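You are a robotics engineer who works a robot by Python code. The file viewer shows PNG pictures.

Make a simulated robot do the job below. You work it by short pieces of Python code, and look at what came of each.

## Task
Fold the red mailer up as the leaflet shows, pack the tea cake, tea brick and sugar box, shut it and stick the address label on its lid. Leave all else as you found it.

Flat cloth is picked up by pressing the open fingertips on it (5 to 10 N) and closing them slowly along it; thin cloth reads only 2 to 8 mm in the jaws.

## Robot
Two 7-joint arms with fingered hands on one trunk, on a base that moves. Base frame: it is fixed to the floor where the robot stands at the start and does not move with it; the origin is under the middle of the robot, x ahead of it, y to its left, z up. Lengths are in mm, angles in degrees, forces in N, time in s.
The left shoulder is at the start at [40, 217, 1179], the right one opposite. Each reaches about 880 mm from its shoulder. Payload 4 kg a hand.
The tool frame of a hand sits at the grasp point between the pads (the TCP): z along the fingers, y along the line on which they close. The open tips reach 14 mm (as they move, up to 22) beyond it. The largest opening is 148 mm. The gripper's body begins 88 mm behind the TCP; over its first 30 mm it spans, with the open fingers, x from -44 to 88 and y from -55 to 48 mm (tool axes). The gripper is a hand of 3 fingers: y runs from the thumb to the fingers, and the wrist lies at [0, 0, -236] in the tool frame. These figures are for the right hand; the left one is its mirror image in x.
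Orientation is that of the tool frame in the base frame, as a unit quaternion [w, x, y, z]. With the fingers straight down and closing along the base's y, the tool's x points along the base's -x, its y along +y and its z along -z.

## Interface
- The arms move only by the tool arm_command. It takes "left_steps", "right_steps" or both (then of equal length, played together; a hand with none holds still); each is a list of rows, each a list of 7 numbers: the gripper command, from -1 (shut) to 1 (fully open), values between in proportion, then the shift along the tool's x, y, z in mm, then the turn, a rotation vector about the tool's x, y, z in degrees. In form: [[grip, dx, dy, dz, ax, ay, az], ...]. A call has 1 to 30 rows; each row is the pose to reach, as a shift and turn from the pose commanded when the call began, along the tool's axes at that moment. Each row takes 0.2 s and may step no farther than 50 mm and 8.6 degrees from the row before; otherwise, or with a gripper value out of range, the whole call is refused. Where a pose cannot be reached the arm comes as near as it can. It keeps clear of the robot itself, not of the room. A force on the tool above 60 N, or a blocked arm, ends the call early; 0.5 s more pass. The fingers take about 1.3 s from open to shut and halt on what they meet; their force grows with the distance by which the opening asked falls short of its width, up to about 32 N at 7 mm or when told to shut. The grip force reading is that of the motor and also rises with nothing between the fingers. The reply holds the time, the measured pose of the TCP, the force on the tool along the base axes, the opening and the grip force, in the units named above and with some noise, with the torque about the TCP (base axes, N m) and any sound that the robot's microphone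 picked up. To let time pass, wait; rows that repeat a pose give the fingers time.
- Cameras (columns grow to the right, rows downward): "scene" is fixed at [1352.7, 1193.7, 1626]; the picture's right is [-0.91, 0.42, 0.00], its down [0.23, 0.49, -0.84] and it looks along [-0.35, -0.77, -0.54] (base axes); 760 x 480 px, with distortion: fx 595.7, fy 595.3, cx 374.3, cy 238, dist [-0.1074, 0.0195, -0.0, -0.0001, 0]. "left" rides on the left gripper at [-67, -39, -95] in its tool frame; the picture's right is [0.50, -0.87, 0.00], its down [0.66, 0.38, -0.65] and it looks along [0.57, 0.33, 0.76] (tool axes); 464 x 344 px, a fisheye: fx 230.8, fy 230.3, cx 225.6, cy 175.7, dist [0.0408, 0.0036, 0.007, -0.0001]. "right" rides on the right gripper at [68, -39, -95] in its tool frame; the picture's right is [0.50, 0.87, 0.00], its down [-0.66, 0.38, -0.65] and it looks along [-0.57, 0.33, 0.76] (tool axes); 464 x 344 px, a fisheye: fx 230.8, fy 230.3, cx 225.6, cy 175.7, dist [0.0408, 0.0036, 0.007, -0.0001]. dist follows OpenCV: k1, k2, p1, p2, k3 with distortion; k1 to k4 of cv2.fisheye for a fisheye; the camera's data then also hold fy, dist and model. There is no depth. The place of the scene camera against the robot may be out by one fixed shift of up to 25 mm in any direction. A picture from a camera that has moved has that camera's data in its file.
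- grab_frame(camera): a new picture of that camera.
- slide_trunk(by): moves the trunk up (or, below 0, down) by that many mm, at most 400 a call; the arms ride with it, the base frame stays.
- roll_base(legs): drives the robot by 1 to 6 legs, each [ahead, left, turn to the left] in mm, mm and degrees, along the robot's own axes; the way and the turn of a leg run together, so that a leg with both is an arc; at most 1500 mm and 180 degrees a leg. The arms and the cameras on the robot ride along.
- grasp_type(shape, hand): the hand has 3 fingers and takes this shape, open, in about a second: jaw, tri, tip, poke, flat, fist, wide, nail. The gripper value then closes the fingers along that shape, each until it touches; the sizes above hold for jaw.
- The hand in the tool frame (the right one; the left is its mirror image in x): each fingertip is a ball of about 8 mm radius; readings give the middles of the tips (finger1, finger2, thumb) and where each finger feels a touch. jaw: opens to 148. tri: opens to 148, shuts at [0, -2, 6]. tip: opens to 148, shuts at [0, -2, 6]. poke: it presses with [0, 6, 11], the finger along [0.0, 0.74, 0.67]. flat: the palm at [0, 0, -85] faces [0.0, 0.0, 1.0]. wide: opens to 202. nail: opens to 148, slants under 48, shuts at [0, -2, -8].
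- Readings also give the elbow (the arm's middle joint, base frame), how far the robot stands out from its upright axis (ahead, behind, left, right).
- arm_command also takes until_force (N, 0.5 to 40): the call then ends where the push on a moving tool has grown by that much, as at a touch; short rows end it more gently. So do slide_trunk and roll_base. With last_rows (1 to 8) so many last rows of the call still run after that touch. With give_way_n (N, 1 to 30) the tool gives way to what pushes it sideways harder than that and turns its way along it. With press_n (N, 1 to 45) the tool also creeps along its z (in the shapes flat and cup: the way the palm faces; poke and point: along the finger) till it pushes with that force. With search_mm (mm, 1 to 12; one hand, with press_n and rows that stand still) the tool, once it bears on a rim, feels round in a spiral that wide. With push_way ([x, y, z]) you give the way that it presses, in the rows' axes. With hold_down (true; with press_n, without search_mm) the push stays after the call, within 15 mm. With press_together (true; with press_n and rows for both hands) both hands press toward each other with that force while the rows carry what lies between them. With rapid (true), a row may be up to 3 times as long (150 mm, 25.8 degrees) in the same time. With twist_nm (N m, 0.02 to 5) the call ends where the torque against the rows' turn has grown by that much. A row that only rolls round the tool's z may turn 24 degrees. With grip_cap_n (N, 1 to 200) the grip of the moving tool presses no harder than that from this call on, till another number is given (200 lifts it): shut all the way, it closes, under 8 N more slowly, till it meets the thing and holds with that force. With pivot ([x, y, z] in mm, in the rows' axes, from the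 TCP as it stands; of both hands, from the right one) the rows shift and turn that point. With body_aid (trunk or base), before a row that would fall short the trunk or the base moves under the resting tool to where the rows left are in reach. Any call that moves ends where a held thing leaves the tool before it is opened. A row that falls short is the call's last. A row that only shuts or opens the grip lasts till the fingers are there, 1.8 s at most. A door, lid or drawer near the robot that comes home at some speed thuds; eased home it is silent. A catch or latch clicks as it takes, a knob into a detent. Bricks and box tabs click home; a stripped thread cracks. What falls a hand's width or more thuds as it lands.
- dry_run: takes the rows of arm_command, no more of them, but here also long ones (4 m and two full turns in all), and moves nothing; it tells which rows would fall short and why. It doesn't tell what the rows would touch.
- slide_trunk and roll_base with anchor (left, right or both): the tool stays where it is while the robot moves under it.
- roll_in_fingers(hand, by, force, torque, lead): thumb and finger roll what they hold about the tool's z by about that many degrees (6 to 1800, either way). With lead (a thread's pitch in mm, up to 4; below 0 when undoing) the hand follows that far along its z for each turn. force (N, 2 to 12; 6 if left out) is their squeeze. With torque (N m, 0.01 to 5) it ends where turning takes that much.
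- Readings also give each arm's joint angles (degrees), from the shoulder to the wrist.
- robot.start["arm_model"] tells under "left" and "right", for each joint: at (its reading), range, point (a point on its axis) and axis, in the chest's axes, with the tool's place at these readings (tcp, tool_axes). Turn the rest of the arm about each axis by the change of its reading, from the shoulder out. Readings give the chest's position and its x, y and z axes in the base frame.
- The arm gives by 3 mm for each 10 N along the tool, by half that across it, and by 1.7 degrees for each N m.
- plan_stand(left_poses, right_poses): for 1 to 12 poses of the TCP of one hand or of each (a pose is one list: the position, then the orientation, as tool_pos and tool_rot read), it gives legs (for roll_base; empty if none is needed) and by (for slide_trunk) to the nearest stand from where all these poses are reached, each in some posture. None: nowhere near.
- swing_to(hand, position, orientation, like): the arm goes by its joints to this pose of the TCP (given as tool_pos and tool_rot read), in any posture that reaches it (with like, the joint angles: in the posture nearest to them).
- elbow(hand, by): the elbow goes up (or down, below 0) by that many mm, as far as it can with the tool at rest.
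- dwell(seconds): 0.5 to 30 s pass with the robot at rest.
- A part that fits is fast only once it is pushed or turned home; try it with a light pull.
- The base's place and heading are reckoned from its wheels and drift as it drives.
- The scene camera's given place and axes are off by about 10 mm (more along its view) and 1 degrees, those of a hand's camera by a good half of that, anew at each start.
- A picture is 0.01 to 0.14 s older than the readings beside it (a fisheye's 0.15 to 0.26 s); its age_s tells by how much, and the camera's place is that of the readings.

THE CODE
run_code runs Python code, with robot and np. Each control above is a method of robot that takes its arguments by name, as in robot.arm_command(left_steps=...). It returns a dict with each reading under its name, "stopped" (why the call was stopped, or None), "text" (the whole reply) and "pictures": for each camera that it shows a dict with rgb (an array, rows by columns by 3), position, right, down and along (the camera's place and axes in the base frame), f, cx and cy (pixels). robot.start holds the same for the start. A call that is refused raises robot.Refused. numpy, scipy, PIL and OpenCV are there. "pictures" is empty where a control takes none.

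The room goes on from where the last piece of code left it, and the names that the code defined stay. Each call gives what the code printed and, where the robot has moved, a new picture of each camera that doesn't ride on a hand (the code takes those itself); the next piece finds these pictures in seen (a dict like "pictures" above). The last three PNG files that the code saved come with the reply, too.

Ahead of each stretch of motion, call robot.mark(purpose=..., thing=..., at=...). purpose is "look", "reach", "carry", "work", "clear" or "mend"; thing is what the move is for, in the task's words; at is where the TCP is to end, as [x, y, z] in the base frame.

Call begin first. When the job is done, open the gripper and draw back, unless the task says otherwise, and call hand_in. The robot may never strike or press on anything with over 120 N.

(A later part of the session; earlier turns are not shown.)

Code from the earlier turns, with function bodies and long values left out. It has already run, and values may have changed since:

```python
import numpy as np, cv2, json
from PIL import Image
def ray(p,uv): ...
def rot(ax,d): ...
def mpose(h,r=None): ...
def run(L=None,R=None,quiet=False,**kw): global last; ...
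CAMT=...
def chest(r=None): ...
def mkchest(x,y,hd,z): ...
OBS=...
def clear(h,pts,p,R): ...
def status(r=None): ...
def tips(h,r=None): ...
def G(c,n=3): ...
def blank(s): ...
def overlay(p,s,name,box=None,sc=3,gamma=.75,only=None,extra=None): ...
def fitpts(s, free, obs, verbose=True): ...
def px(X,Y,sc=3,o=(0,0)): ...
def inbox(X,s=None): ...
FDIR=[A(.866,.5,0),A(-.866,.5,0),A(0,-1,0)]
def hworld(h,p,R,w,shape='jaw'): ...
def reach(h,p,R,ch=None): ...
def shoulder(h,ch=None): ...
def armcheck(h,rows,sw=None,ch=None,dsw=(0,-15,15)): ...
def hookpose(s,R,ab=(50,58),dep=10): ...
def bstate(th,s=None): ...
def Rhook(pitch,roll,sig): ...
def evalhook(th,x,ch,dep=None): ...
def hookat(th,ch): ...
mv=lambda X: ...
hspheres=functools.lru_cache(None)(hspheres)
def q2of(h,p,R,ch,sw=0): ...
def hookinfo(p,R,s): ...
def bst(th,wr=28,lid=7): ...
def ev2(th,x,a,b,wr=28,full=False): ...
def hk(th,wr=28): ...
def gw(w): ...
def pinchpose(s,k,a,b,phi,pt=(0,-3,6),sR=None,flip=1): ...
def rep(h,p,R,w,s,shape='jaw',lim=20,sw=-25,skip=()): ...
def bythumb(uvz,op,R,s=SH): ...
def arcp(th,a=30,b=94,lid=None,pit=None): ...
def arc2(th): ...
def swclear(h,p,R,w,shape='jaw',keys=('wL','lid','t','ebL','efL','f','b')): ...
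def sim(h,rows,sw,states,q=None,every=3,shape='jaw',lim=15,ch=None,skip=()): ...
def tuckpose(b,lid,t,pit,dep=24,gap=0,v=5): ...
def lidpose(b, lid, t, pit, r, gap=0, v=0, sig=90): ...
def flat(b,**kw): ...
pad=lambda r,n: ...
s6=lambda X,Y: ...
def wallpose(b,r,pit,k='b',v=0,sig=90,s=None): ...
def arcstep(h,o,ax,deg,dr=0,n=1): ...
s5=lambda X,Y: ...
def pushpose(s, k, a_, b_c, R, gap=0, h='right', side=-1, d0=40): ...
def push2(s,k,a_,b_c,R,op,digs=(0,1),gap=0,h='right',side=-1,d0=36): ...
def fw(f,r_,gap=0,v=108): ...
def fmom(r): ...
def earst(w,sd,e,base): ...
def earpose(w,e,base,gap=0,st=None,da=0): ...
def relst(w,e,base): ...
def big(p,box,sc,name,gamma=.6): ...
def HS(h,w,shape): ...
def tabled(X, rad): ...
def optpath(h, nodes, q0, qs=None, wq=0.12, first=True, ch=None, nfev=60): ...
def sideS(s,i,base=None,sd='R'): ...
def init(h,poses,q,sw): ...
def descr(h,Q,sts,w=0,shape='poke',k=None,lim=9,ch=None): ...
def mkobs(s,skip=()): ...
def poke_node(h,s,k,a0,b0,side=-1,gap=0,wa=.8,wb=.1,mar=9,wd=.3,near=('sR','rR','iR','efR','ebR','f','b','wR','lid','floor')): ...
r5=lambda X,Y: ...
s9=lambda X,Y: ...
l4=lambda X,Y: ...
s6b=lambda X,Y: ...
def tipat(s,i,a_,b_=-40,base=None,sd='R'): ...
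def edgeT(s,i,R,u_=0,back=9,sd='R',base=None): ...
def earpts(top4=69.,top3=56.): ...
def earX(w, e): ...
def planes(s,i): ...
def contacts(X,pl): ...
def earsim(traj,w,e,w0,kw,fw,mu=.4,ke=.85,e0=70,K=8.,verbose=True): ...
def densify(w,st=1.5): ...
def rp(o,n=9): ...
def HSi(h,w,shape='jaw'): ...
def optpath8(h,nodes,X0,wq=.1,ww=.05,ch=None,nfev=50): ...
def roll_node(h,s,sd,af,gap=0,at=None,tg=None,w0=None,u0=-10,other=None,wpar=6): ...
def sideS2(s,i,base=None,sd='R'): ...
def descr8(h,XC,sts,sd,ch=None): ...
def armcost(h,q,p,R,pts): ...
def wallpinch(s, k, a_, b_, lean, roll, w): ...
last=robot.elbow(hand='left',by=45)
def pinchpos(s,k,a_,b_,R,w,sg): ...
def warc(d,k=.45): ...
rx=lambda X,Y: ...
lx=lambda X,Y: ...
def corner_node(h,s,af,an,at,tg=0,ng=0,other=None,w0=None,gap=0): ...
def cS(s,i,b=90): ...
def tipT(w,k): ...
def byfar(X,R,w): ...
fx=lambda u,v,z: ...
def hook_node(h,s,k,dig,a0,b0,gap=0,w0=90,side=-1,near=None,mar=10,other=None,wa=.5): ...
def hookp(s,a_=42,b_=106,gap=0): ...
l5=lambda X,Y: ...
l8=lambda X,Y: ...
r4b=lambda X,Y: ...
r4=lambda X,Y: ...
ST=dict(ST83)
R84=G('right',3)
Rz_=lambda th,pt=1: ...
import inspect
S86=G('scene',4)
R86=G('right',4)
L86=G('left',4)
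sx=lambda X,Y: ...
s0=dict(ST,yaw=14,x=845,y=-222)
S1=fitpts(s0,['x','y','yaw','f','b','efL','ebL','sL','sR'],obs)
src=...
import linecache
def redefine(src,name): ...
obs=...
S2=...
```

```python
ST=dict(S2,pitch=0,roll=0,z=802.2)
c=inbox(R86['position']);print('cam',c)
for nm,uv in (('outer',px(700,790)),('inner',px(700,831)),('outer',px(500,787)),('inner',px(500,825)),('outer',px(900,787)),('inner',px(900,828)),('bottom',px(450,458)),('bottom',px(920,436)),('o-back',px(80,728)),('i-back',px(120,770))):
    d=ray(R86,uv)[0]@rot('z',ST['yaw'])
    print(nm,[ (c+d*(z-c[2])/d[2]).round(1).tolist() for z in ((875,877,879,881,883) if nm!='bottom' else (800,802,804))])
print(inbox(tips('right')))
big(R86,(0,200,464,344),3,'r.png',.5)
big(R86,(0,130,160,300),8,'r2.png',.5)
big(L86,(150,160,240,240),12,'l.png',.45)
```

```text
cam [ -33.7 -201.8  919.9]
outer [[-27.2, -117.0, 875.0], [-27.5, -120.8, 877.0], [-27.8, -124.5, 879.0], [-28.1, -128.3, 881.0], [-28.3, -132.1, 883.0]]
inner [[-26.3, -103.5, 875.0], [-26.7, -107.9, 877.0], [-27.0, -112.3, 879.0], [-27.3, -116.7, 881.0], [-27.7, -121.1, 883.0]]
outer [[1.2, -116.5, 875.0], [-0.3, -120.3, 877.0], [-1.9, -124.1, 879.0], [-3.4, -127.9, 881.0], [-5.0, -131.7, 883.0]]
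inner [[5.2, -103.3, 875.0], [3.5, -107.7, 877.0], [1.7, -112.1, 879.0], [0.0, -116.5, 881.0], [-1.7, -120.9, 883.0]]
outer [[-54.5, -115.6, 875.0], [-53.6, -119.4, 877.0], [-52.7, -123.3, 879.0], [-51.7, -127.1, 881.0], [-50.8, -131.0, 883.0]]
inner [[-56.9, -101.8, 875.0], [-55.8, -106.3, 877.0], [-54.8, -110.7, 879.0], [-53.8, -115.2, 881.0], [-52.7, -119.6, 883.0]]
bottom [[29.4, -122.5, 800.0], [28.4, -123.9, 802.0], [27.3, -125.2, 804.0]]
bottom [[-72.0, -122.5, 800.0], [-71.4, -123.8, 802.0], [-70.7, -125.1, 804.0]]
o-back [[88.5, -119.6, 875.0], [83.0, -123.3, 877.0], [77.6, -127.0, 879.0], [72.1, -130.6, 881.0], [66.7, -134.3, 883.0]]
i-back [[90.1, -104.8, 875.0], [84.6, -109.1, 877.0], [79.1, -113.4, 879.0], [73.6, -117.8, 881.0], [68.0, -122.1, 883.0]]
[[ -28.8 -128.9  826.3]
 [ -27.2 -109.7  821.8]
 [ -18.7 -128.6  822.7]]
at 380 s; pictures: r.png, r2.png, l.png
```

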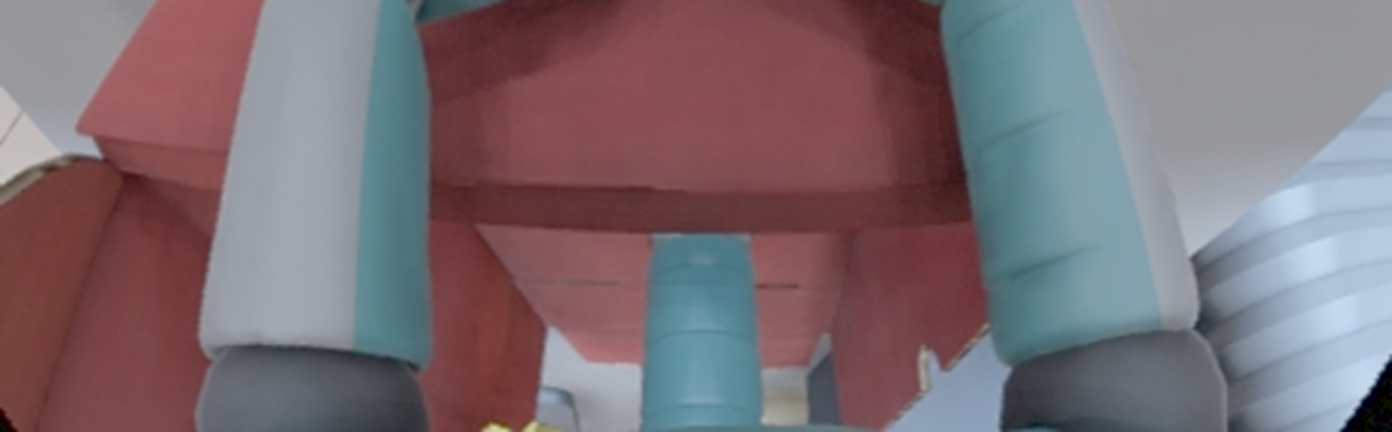

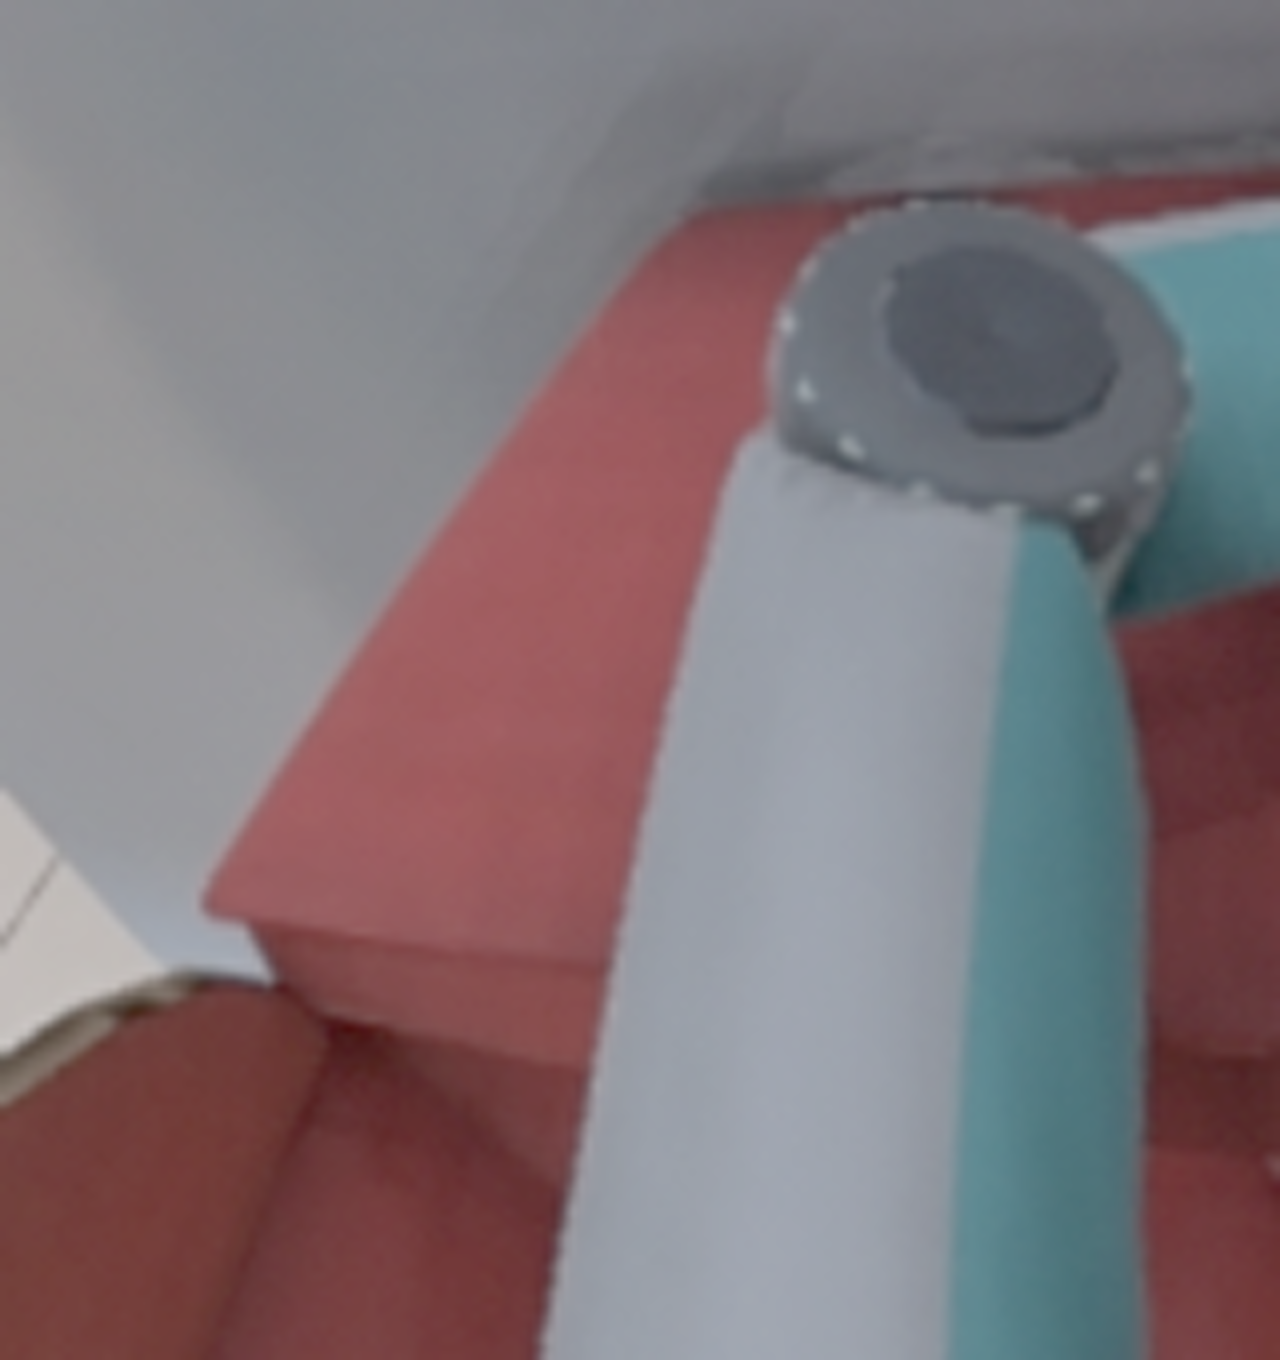

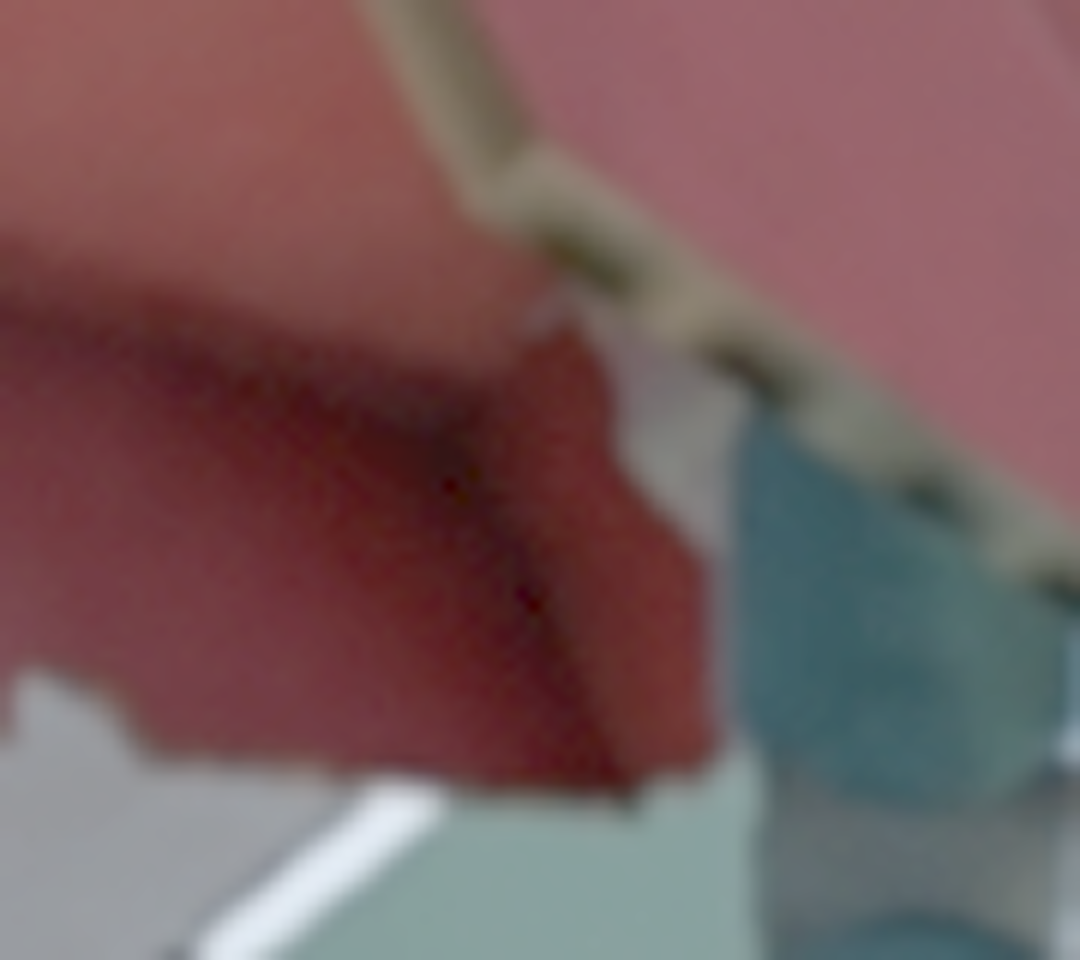

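```python
names=sorted([k for k in globals() if len(k) in(3,4) and k[0] in 'RL' and k[1:3].isdigit() and int(k[1:3])>=76]);print(names)
for k in names: print(k,globals()[k]['position'].round())
print([k for k in robot.start.keys()])
ims=[]
for k in [n for n in names if n[0]=='R'][-4:]:
    p=globals()[k];ims.append(cv2.resize((255*(p['rgb']/255.)**.6).astype(np.uint8),None,fx=1.6,fy=1.6,interpolation=cv2.INTER_CUBIC))
Image.fromarray(np.vstack([np.hstack(ims[:2]),np.hstack(ims[2:])])).save('r.png')
```

```text
['L76', 'L77', 'L78', 'L79', 'L80', 'L81', 'L82', 'L83', 'L84', 'L85', 'L86', 'R76', 'R77', 'R78', 'R79', 'R80', 'R81', 'R82', 'R83', 'R84', 'R85', 'R86']
L76 [ 935.   40. 1029.]
L77 [ 889.   37. 1044.]
L78 [ 874.   34. 1043.]
L79 [ 874.   34. 1043.]
L80 [ 874.   34. 1043.]
L81 [ 874.   34. 1043.]
L82 [ 874.   34. 1043.]
L83 [ 875.   34. 1043.]
L84 [ 875.   34. 1043.]
L85 [ 875.   34. 1043.]
L86 [ 875.   34. 1043.]
R76 [ 706. -379.  923.]
R77 [ 706. -379.  923.]
R78 [ 735. -387.  929.]
R79 [ 734. -388.  929.]
R80 [ 725. -390.  929.]
R81 [ 724. -392.  928.]
R82 [ 756. -403.  918.]
R83 [ 755. -409.  918.]
R84 [ 753. -405.  917.]
R85 [ 848. -419.  920.]
R86 [ 848. -419.  920.]
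['stopped', 'text', 'clock', 'left_tool_pos', 'left_tool_rot', 'left_wrist_force', 'left_wrist_torque', 'left_width', 'left_gripper_force', 'left_shape', 'left_fingertips', 'left_joint angles', 'left_elbow', 'right_tool_pos', 'right_tool_rot', 'right_wrist_force', 'right_wrist_torque', 'right_width', 'right_gripper_force', 'right_shape', 'right_fingertips', 'right_joint angles', 'right_elbow', 'trunk travel left (down, up)', 'robot x, y, heading', 'stands out', 'chest position', 'chest axes', 'pictures', 'arm_model']
at 380 s; pictures: r.png
```

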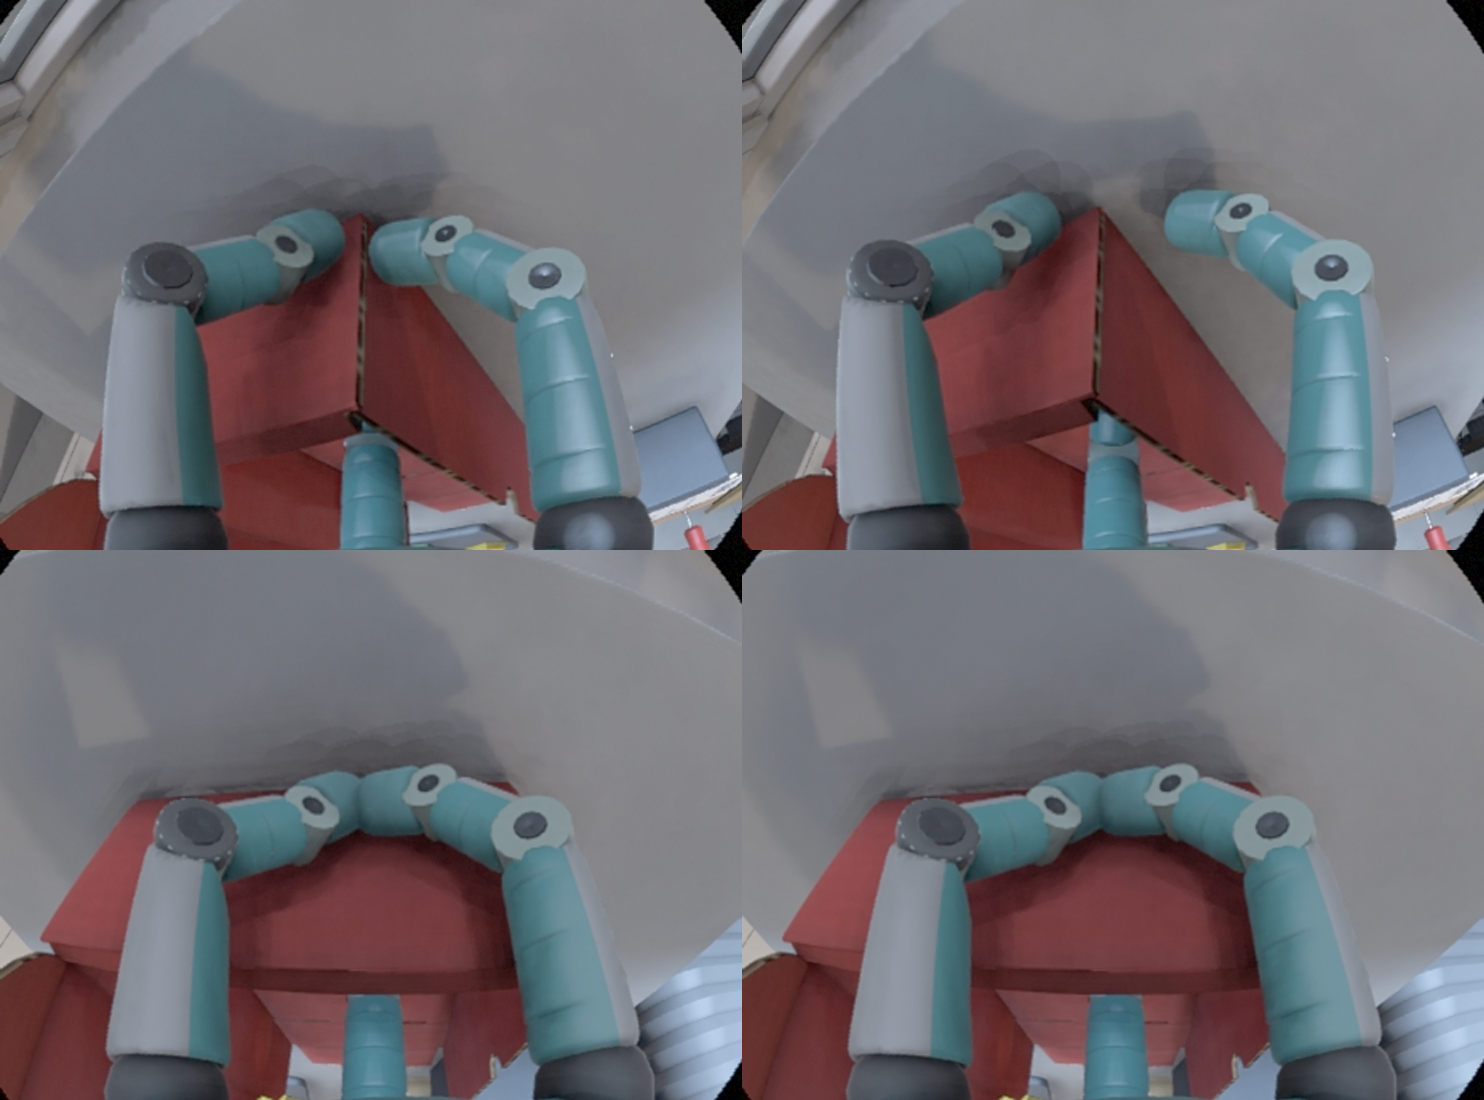

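```python
big(R84,(170,220,280,310),12,'r.png',.45);big(R86,(20,230,90,280),18,'r2.png',.45)
```

```text
at 380 s; pictures: r.png, r2.png
```

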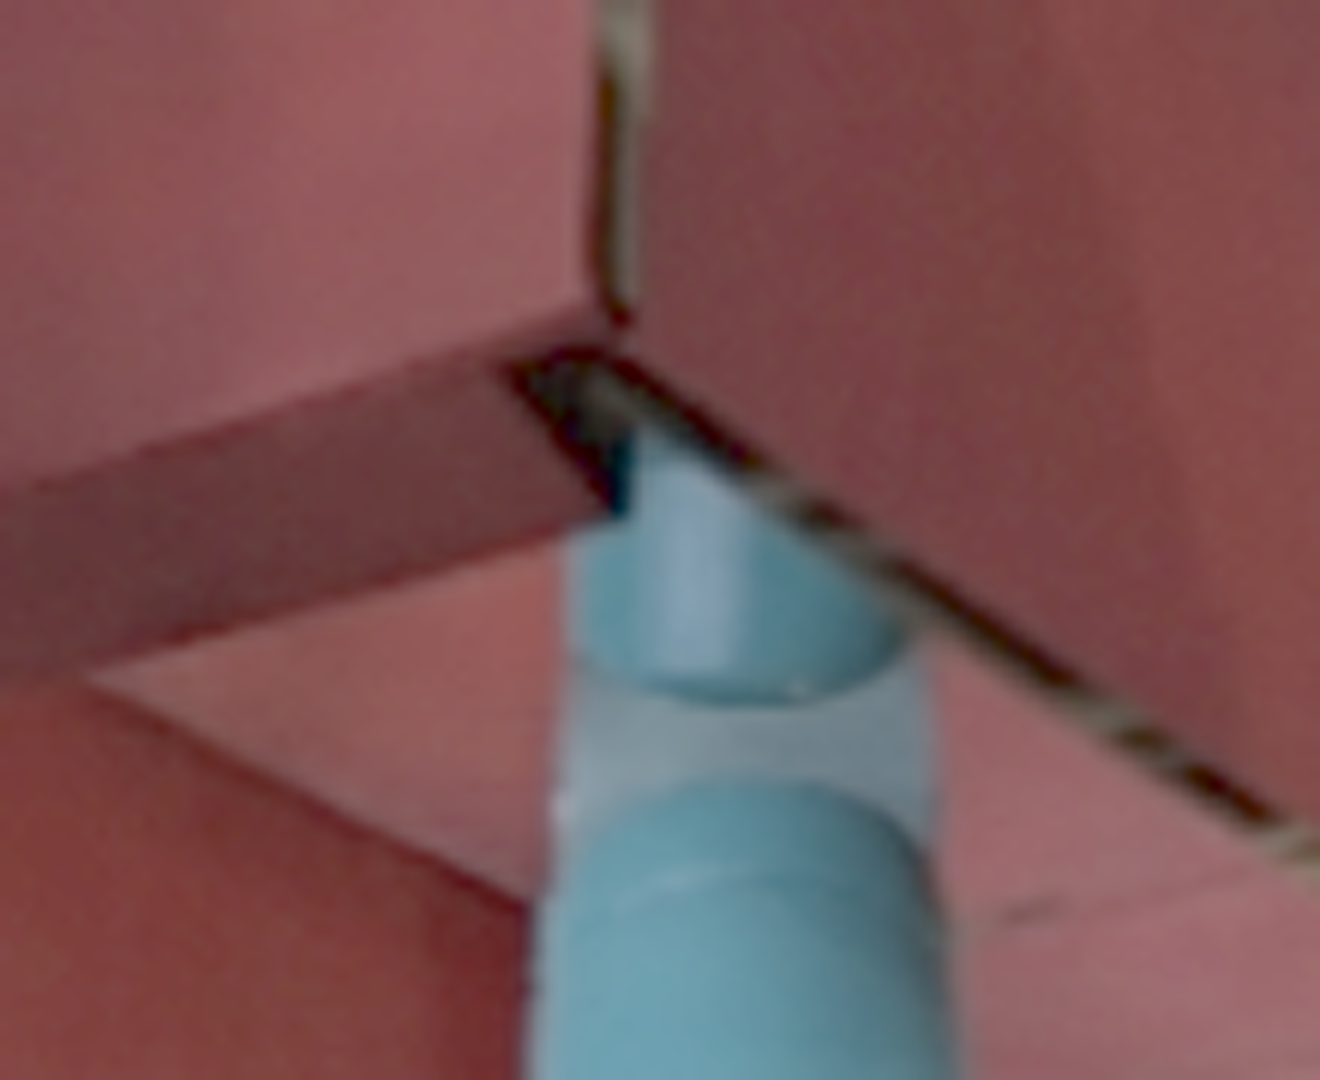

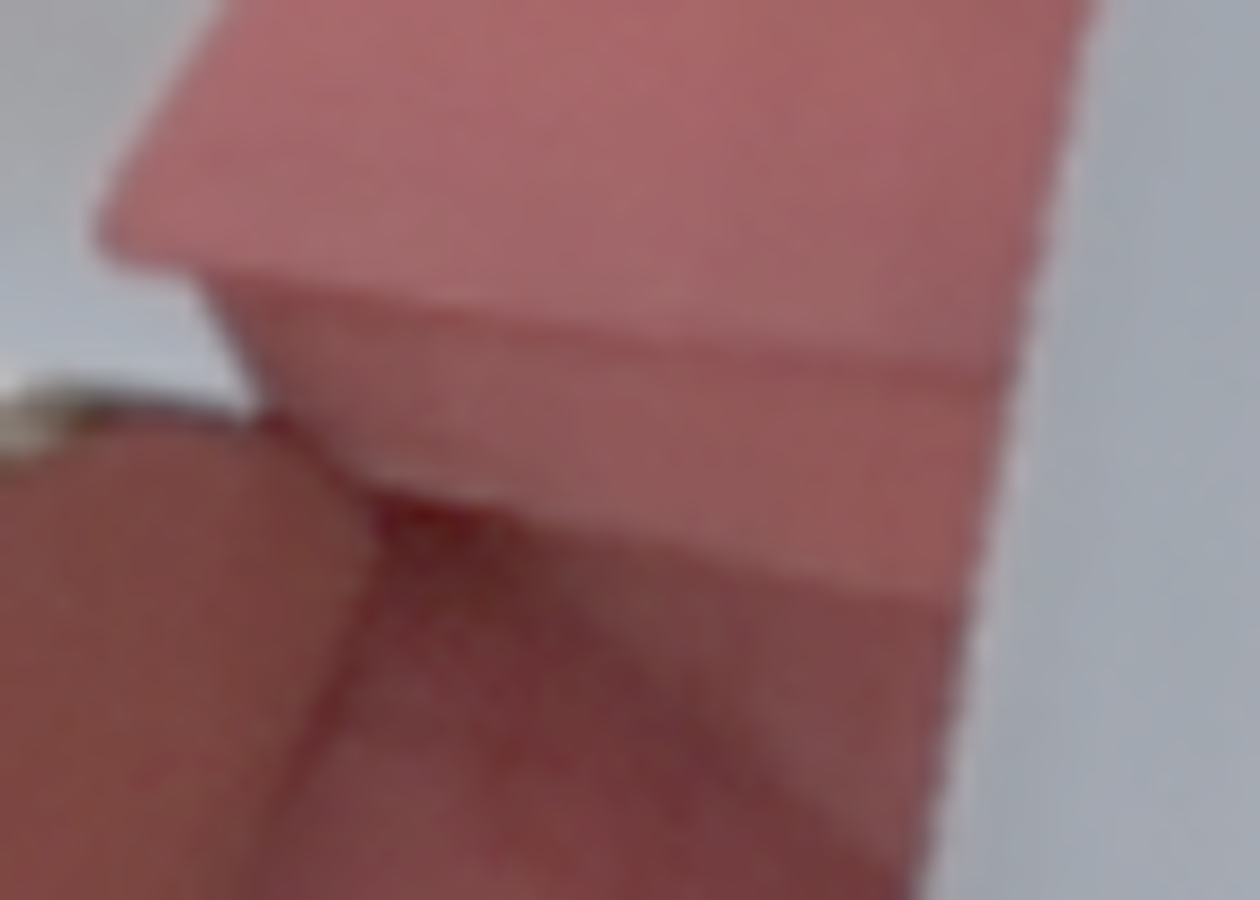

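```python
s84=dict(ST,x=854.1,y=-217,yaw=6.9)
def onu(p,uv,s,u):
    c=inbox(p['position'],s);d=ray(p,uv)[0]@rot('z',s['yaw']);return c+d*(u-c[0])/d[0]
for u in(-74,-76,-78):
    a=onu(R84,px(500,368,12,(170,220)),s84,u);b=onu(R84,px(625,518,12,(170,220)),s84,u);print(a.round(1),b.round(1),(b-a).round(1))
for u in(74,76,78):
    a=onu(R86,px(195,272,18,(20,230)),ST,u);b=onu(R86,px(345,478,18,(20,230)),ST,u);print(a.round(1),b.round(1),(b-a).round(1))
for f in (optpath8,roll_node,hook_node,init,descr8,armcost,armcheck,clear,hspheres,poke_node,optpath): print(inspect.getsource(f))
```

```text
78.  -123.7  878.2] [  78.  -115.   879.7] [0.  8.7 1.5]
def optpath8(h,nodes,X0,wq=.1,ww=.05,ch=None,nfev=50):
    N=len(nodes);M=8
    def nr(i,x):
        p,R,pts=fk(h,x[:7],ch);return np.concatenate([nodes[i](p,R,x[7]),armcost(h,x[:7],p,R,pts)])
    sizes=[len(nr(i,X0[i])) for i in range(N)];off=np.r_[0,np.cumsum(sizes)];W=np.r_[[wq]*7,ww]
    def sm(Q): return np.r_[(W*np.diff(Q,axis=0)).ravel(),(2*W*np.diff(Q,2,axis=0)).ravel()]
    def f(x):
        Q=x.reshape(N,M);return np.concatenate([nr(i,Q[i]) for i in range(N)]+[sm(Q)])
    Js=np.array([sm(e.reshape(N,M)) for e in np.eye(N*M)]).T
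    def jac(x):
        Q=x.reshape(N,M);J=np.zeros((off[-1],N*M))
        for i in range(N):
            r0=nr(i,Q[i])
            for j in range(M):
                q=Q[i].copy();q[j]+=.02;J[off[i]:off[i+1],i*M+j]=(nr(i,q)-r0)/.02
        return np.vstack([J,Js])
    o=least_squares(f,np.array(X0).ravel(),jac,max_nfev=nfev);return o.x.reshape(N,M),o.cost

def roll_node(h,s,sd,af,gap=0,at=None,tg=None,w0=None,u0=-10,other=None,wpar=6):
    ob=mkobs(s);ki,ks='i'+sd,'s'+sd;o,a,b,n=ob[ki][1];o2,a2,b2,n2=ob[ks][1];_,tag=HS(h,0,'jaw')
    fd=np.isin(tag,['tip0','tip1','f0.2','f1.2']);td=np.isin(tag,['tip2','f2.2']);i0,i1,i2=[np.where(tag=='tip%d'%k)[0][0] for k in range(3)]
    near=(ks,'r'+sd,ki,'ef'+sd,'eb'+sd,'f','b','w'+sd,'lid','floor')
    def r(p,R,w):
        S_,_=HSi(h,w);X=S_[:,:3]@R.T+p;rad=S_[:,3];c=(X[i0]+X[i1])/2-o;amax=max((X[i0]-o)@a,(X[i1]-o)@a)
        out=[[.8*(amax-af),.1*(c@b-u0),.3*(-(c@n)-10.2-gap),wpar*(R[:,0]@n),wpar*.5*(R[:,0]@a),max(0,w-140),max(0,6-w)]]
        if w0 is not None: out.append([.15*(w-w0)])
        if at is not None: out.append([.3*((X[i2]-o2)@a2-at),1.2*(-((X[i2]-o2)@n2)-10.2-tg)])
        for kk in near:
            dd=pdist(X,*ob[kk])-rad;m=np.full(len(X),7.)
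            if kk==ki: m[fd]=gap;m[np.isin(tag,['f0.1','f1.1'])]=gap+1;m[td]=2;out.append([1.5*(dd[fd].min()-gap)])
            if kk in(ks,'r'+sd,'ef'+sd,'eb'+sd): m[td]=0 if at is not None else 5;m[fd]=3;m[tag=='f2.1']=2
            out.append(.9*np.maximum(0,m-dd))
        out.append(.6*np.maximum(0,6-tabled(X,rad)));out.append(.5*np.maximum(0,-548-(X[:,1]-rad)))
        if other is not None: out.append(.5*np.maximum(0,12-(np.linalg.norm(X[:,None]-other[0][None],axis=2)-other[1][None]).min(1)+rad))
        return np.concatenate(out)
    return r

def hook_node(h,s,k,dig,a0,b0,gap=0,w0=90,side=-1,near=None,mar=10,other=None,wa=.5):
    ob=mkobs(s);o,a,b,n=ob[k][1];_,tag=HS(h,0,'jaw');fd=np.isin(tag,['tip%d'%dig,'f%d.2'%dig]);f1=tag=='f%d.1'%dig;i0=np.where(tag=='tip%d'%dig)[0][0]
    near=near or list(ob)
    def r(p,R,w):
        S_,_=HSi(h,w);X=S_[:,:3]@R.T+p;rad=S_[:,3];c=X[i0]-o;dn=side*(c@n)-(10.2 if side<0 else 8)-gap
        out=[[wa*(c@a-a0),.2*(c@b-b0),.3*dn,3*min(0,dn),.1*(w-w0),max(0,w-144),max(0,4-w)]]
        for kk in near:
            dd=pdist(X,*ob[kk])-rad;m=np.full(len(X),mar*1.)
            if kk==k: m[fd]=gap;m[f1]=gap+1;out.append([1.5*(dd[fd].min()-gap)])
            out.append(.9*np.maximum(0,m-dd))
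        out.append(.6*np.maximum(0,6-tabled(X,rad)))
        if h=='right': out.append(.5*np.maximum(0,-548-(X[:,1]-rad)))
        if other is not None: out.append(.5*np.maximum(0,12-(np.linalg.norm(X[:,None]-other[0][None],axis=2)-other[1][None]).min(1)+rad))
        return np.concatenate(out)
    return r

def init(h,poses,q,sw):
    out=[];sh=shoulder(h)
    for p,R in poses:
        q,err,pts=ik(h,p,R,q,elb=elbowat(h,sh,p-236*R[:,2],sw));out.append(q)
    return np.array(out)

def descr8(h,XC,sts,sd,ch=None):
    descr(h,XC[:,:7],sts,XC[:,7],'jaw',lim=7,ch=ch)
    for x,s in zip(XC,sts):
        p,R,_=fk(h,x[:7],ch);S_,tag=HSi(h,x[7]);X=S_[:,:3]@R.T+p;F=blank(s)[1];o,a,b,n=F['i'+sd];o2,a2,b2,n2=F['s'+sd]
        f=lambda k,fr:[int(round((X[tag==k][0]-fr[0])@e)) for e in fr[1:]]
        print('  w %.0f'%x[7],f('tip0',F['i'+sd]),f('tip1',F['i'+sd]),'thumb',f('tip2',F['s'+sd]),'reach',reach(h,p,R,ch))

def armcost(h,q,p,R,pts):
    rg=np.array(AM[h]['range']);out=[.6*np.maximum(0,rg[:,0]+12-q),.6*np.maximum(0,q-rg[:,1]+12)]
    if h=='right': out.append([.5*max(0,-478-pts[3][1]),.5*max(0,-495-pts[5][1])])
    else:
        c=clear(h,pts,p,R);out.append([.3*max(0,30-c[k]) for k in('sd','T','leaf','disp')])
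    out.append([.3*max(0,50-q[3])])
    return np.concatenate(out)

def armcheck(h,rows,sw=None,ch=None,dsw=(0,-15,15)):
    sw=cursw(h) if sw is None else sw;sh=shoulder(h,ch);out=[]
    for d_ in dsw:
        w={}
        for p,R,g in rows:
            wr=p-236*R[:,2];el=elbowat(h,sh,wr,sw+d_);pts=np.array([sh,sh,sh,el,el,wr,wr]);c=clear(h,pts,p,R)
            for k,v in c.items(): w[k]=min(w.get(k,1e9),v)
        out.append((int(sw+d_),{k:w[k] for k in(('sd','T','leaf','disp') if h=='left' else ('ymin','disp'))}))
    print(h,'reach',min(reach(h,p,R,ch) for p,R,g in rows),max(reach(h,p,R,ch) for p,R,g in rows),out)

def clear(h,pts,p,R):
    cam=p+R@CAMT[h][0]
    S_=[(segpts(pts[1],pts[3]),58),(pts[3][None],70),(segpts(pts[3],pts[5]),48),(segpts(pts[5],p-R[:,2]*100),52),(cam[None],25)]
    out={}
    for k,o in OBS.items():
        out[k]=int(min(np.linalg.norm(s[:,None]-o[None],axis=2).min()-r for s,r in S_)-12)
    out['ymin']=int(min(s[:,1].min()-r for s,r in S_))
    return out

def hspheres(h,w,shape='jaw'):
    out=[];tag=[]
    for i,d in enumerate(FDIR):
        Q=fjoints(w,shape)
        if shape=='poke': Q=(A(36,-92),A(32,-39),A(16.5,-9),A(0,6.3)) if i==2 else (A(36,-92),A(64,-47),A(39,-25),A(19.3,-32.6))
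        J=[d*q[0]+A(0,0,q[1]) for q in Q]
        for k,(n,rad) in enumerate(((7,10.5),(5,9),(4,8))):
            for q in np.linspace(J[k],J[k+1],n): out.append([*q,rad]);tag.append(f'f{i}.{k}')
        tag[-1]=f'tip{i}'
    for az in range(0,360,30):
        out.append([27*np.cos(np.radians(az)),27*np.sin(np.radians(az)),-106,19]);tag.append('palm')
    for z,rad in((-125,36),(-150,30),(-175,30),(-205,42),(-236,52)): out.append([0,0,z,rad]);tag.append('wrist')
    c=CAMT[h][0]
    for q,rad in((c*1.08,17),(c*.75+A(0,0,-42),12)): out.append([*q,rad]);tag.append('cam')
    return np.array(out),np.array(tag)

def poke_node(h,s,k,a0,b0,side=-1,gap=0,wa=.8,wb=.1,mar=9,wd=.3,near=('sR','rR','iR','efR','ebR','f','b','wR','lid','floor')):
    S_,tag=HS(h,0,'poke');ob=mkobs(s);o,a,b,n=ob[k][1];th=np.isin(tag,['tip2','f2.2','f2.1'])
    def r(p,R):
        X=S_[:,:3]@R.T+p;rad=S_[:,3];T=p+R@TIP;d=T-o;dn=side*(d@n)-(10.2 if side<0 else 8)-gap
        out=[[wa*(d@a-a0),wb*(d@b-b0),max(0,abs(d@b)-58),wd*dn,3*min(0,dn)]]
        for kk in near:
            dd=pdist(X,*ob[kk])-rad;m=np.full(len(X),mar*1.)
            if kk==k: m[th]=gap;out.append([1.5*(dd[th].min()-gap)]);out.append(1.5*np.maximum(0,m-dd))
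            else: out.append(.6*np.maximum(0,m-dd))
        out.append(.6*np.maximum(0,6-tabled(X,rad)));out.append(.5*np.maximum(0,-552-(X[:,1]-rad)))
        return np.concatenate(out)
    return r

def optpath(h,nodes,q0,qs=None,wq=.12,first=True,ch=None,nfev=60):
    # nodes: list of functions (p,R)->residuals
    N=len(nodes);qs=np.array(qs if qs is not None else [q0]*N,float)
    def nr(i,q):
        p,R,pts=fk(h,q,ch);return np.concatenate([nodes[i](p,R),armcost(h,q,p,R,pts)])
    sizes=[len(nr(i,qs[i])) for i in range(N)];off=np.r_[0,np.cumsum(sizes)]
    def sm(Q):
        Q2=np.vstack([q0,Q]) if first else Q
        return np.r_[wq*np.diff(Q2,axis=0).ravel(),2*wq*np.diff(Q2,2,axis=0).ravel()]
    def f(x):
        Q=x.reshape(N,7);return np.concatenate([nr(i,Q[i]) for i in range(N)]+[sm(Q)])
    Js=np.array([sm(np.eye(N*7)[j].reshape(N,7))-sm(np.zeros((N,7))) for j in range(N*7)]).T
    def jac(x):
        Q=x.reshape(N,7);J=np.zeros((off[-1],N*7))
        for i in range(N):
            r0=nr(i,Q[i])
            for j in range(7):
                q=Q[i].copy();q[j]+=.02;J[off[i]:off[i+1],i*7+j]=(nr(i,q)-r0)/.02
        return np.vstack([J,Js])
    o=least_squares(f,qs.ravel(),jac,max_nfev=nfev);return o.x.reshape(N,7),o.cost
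at 380 s; pictures: none, as the robot has not moved
```

```python
for u in(-74,-76,-78):
    a=onu(R84,px(500,368,12,(170,220)),s84,u);b=onu(R84,px(625,518,12,(170,220)),s84,u);print(a.round(1),b.round(1),(b-a).round(1))
for u in(74,76,78):
    a=onu(R86,px(195,272,18,(20,230)),ST,u);b=onu(R86,px(345,478,18,(20,230)),ST,u);print(a.round(1),b.round(1),(b-a).round(1))
print({k:(v.min(0).round(),v.max(0).round()) for k,v in OBS.items()})
```

```text
[ -74.  -115.5  872. ] [ -74.  -108.7  874.3] [0.  6.8 2.4]
[ -76.  -117.9  873.8] [ -76.  -111.4  876.1] [0.  6.6 2.3]
[ -78.  -120.3  875.6] [ -78.  -114.   877.8] [0.  6.3 2.2]
[  74.  -126.5  879.7] [  74.  -118.1  881.1] [0.  8.4 1.5]
[  76.  -125.1  878.9] [  76.  -116.5  880.4] [0.  8.6 1.5]
[  78.  -123.7  878.2] [  78.  -115.   879.7] [0.  8.7 1.5]
{'sd': (array([590., 164., 870.]), array([590., 164., 990.])), 'T': (array([680., 125., 930.]), array([680., 200., 930.])), 'leaf': (array([596., 230., 802.]), array([ 750.,  660., 1068.])), 'disp': (array([575., -28., 866.]), array([700.,  72., 866.]))}
at 380 s; pictures: none, as the robot has not moved
```

```python
big(S86,(0,0,760,480),2,'s.png',.75);big(S86,(380,230,640,420),5,'s2.png',.8)
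print(robot.start['text'][:1500])
```

```text
clock: 0.0
left_tool_pos: [385.2, 238.2, 1008.9]
left_tool_rot: [-0.001, -0.001, 1.0, 0.0]
left_wrist_force: [0.4, -1.3, 0.3]
left_wrist_torque: [-0.03, 0.0, 0.03]
left_width: 147.9
left_gripper_force: 0.0
left_shape: jaw
left_fingertips: [[-71.7, 41.3, 6.1], [70.3, 40.2, 6.4], [-0.3, -81.9, 5.6]]
left_joint angles: [91.4, 53.4, -77.3, 127.5, -124.8, 125.0, -58.8]
left_elbow: [281.7, 490.5, 1192.9]
right_tool_pos: [449.4, -61.8, 1032.2]
right_tool_rot: [0.0, 0.001, 1.0, 0.0]
right_wrist_force: [0.5, 0.5, 0.0]
right_wrist_torque: [0.01, -0.02, 0.0]
right_width: 148.2
right_gripper_force: 0.0
right_shape: jaw
right_fingertips: [[70.7, 41.1, 6.0], [-71.2, 41.1, 6.4], [-0.3, -81.6, 6.1]]
right_joint angles: [98.4, 23.1, -84.1, 105.8, -120.5, 119.1, 133.4]
right_elbow: [383.1, -331.7, 1232.6]
trunk travel left (down, up): [-350.0, 156.0]
robot x, y, heading: [0.1, 0.8, -0.2]
stands out: [531.0, 276.0, 563.0, 391.0]
chest position: [6.4, 1.4, 1177.9]
chest axes: [[1.0, 0.0, -0.0044], [0.0, 1.0, -0.0009], [0.0044, 0.0009, 1.0]]
at 380 s; pictures: s.png, s2.png
```

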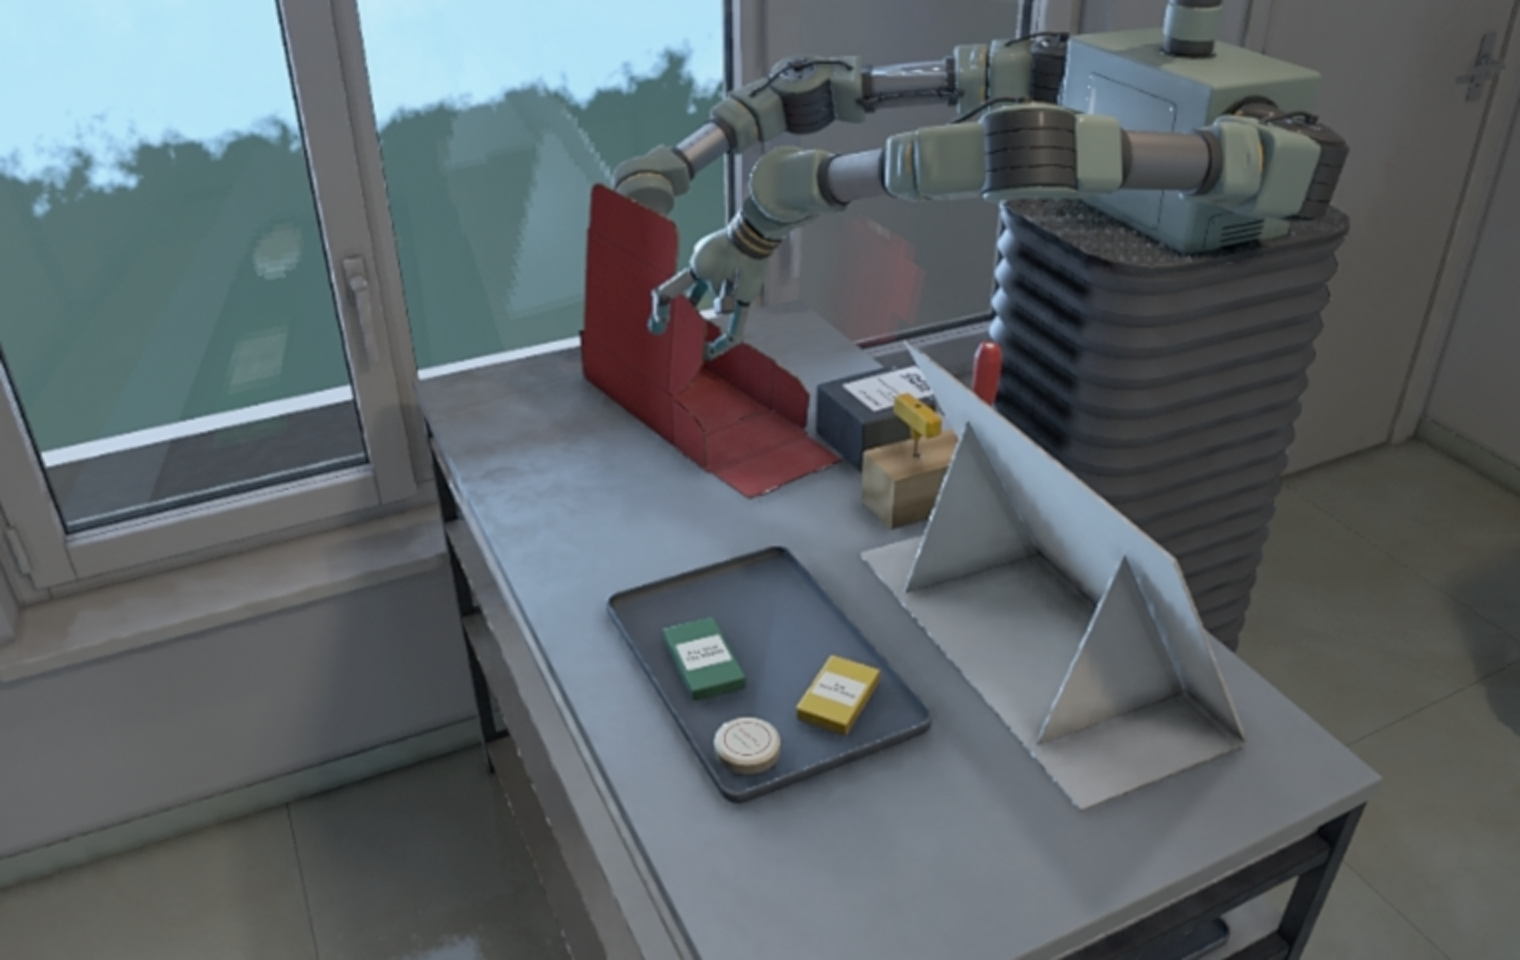

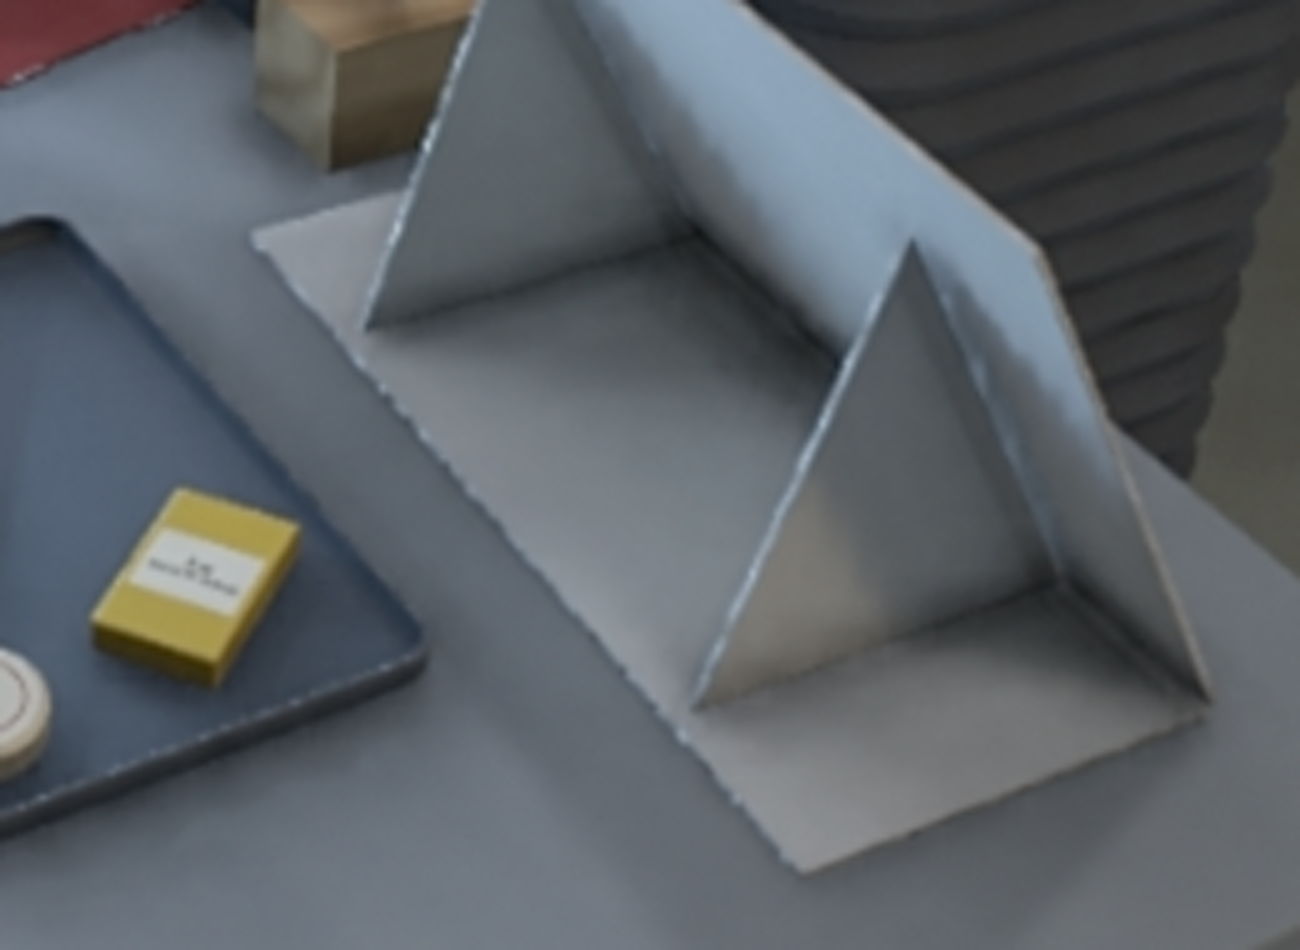

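```python
LOG=[]
src=inspect.getsource(run).replace("last=r\n","last=r; heard(r)\n");redefine(src,'run')
KN=set(robot.start.keys())|{h+k for h in('left','right') for k in('_mean force','_touch')}|{'stops so far','right joints allow a turn about the tool\'s z of','left joints allow a turn about the tool\'s z of'}
def heard(r):
    LOG.append({k:v for k,v in r.items() if k!='pictures'})
    ex={k:v for k,v in r.items() if k not in KN}
    if ex or 'click' in r['text']: print('  !!',ex,'CLICK' if 'click' in r['text'] else '')
redefine('''def fjoints(w,shape='jaw'):
    r=8+w/2
    if shape=='nail' and w<=49:
        T=A(r,-8);Dj=T+A(19.5,-6.8)
    elif w>148:
        k=(w-148)/54;t=np.radians(14+27*k);T=A(r,6-18*k**1.6);Dj=T-21*A(np.sin(t),np.cos(t))
    else:
        t=np.radians(-48+(r-8)/74*62);T=A(r,6);Dj=T-21*A(np.sin(t),np.cos(t))
    B=A(36,-92);d=np.linalg.norm(Dj-B);l1,l2=53,33.5;e=(Dj-B)/d
    x=min(l1,(l1*l1-l2*l2+d*d)/(2*d));M=B+e*x+A(e[1],-e[0])*np.sqrt(max(0,l1*l1-x*x))
    return B,M,Dj,T
''','fjoints')
redefine(inspect.getsource(HSi).replace('147.99','203.9'),'HSi')
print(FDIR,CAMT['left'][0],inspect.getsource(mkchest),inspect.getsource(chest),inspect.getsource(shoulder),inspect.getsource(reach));status()
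X,rad,tag=hworld('left',*mpose('left'),52);print([(t,inbox(X[tag==t][0]).round()) for t in('tip0','tip1','tip2','cam')])
```

```text
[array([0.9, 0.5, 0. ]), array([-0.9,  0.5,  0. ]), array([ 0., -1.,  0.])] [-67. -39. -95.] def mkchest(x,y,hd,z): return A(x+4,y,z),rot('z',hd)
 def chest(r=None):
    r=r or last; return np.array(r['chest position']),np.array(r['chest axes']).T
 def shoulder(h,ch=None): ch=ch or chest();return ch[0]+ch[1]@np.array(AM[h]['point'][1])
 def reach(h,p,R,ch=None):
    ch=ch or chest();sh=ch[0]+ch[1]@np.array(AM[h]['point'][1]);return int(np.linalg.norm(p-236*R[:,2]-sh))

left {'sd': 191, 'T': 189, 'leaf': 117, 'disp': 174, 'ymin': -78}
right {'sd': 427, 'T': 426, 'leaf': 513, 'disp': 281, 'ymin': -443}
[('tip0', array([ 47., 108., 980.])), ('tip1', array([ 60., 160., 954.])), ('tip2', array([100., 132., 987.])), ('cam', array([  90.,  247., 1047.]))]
at 380 s; pictures: none, as the robot has not moved
```

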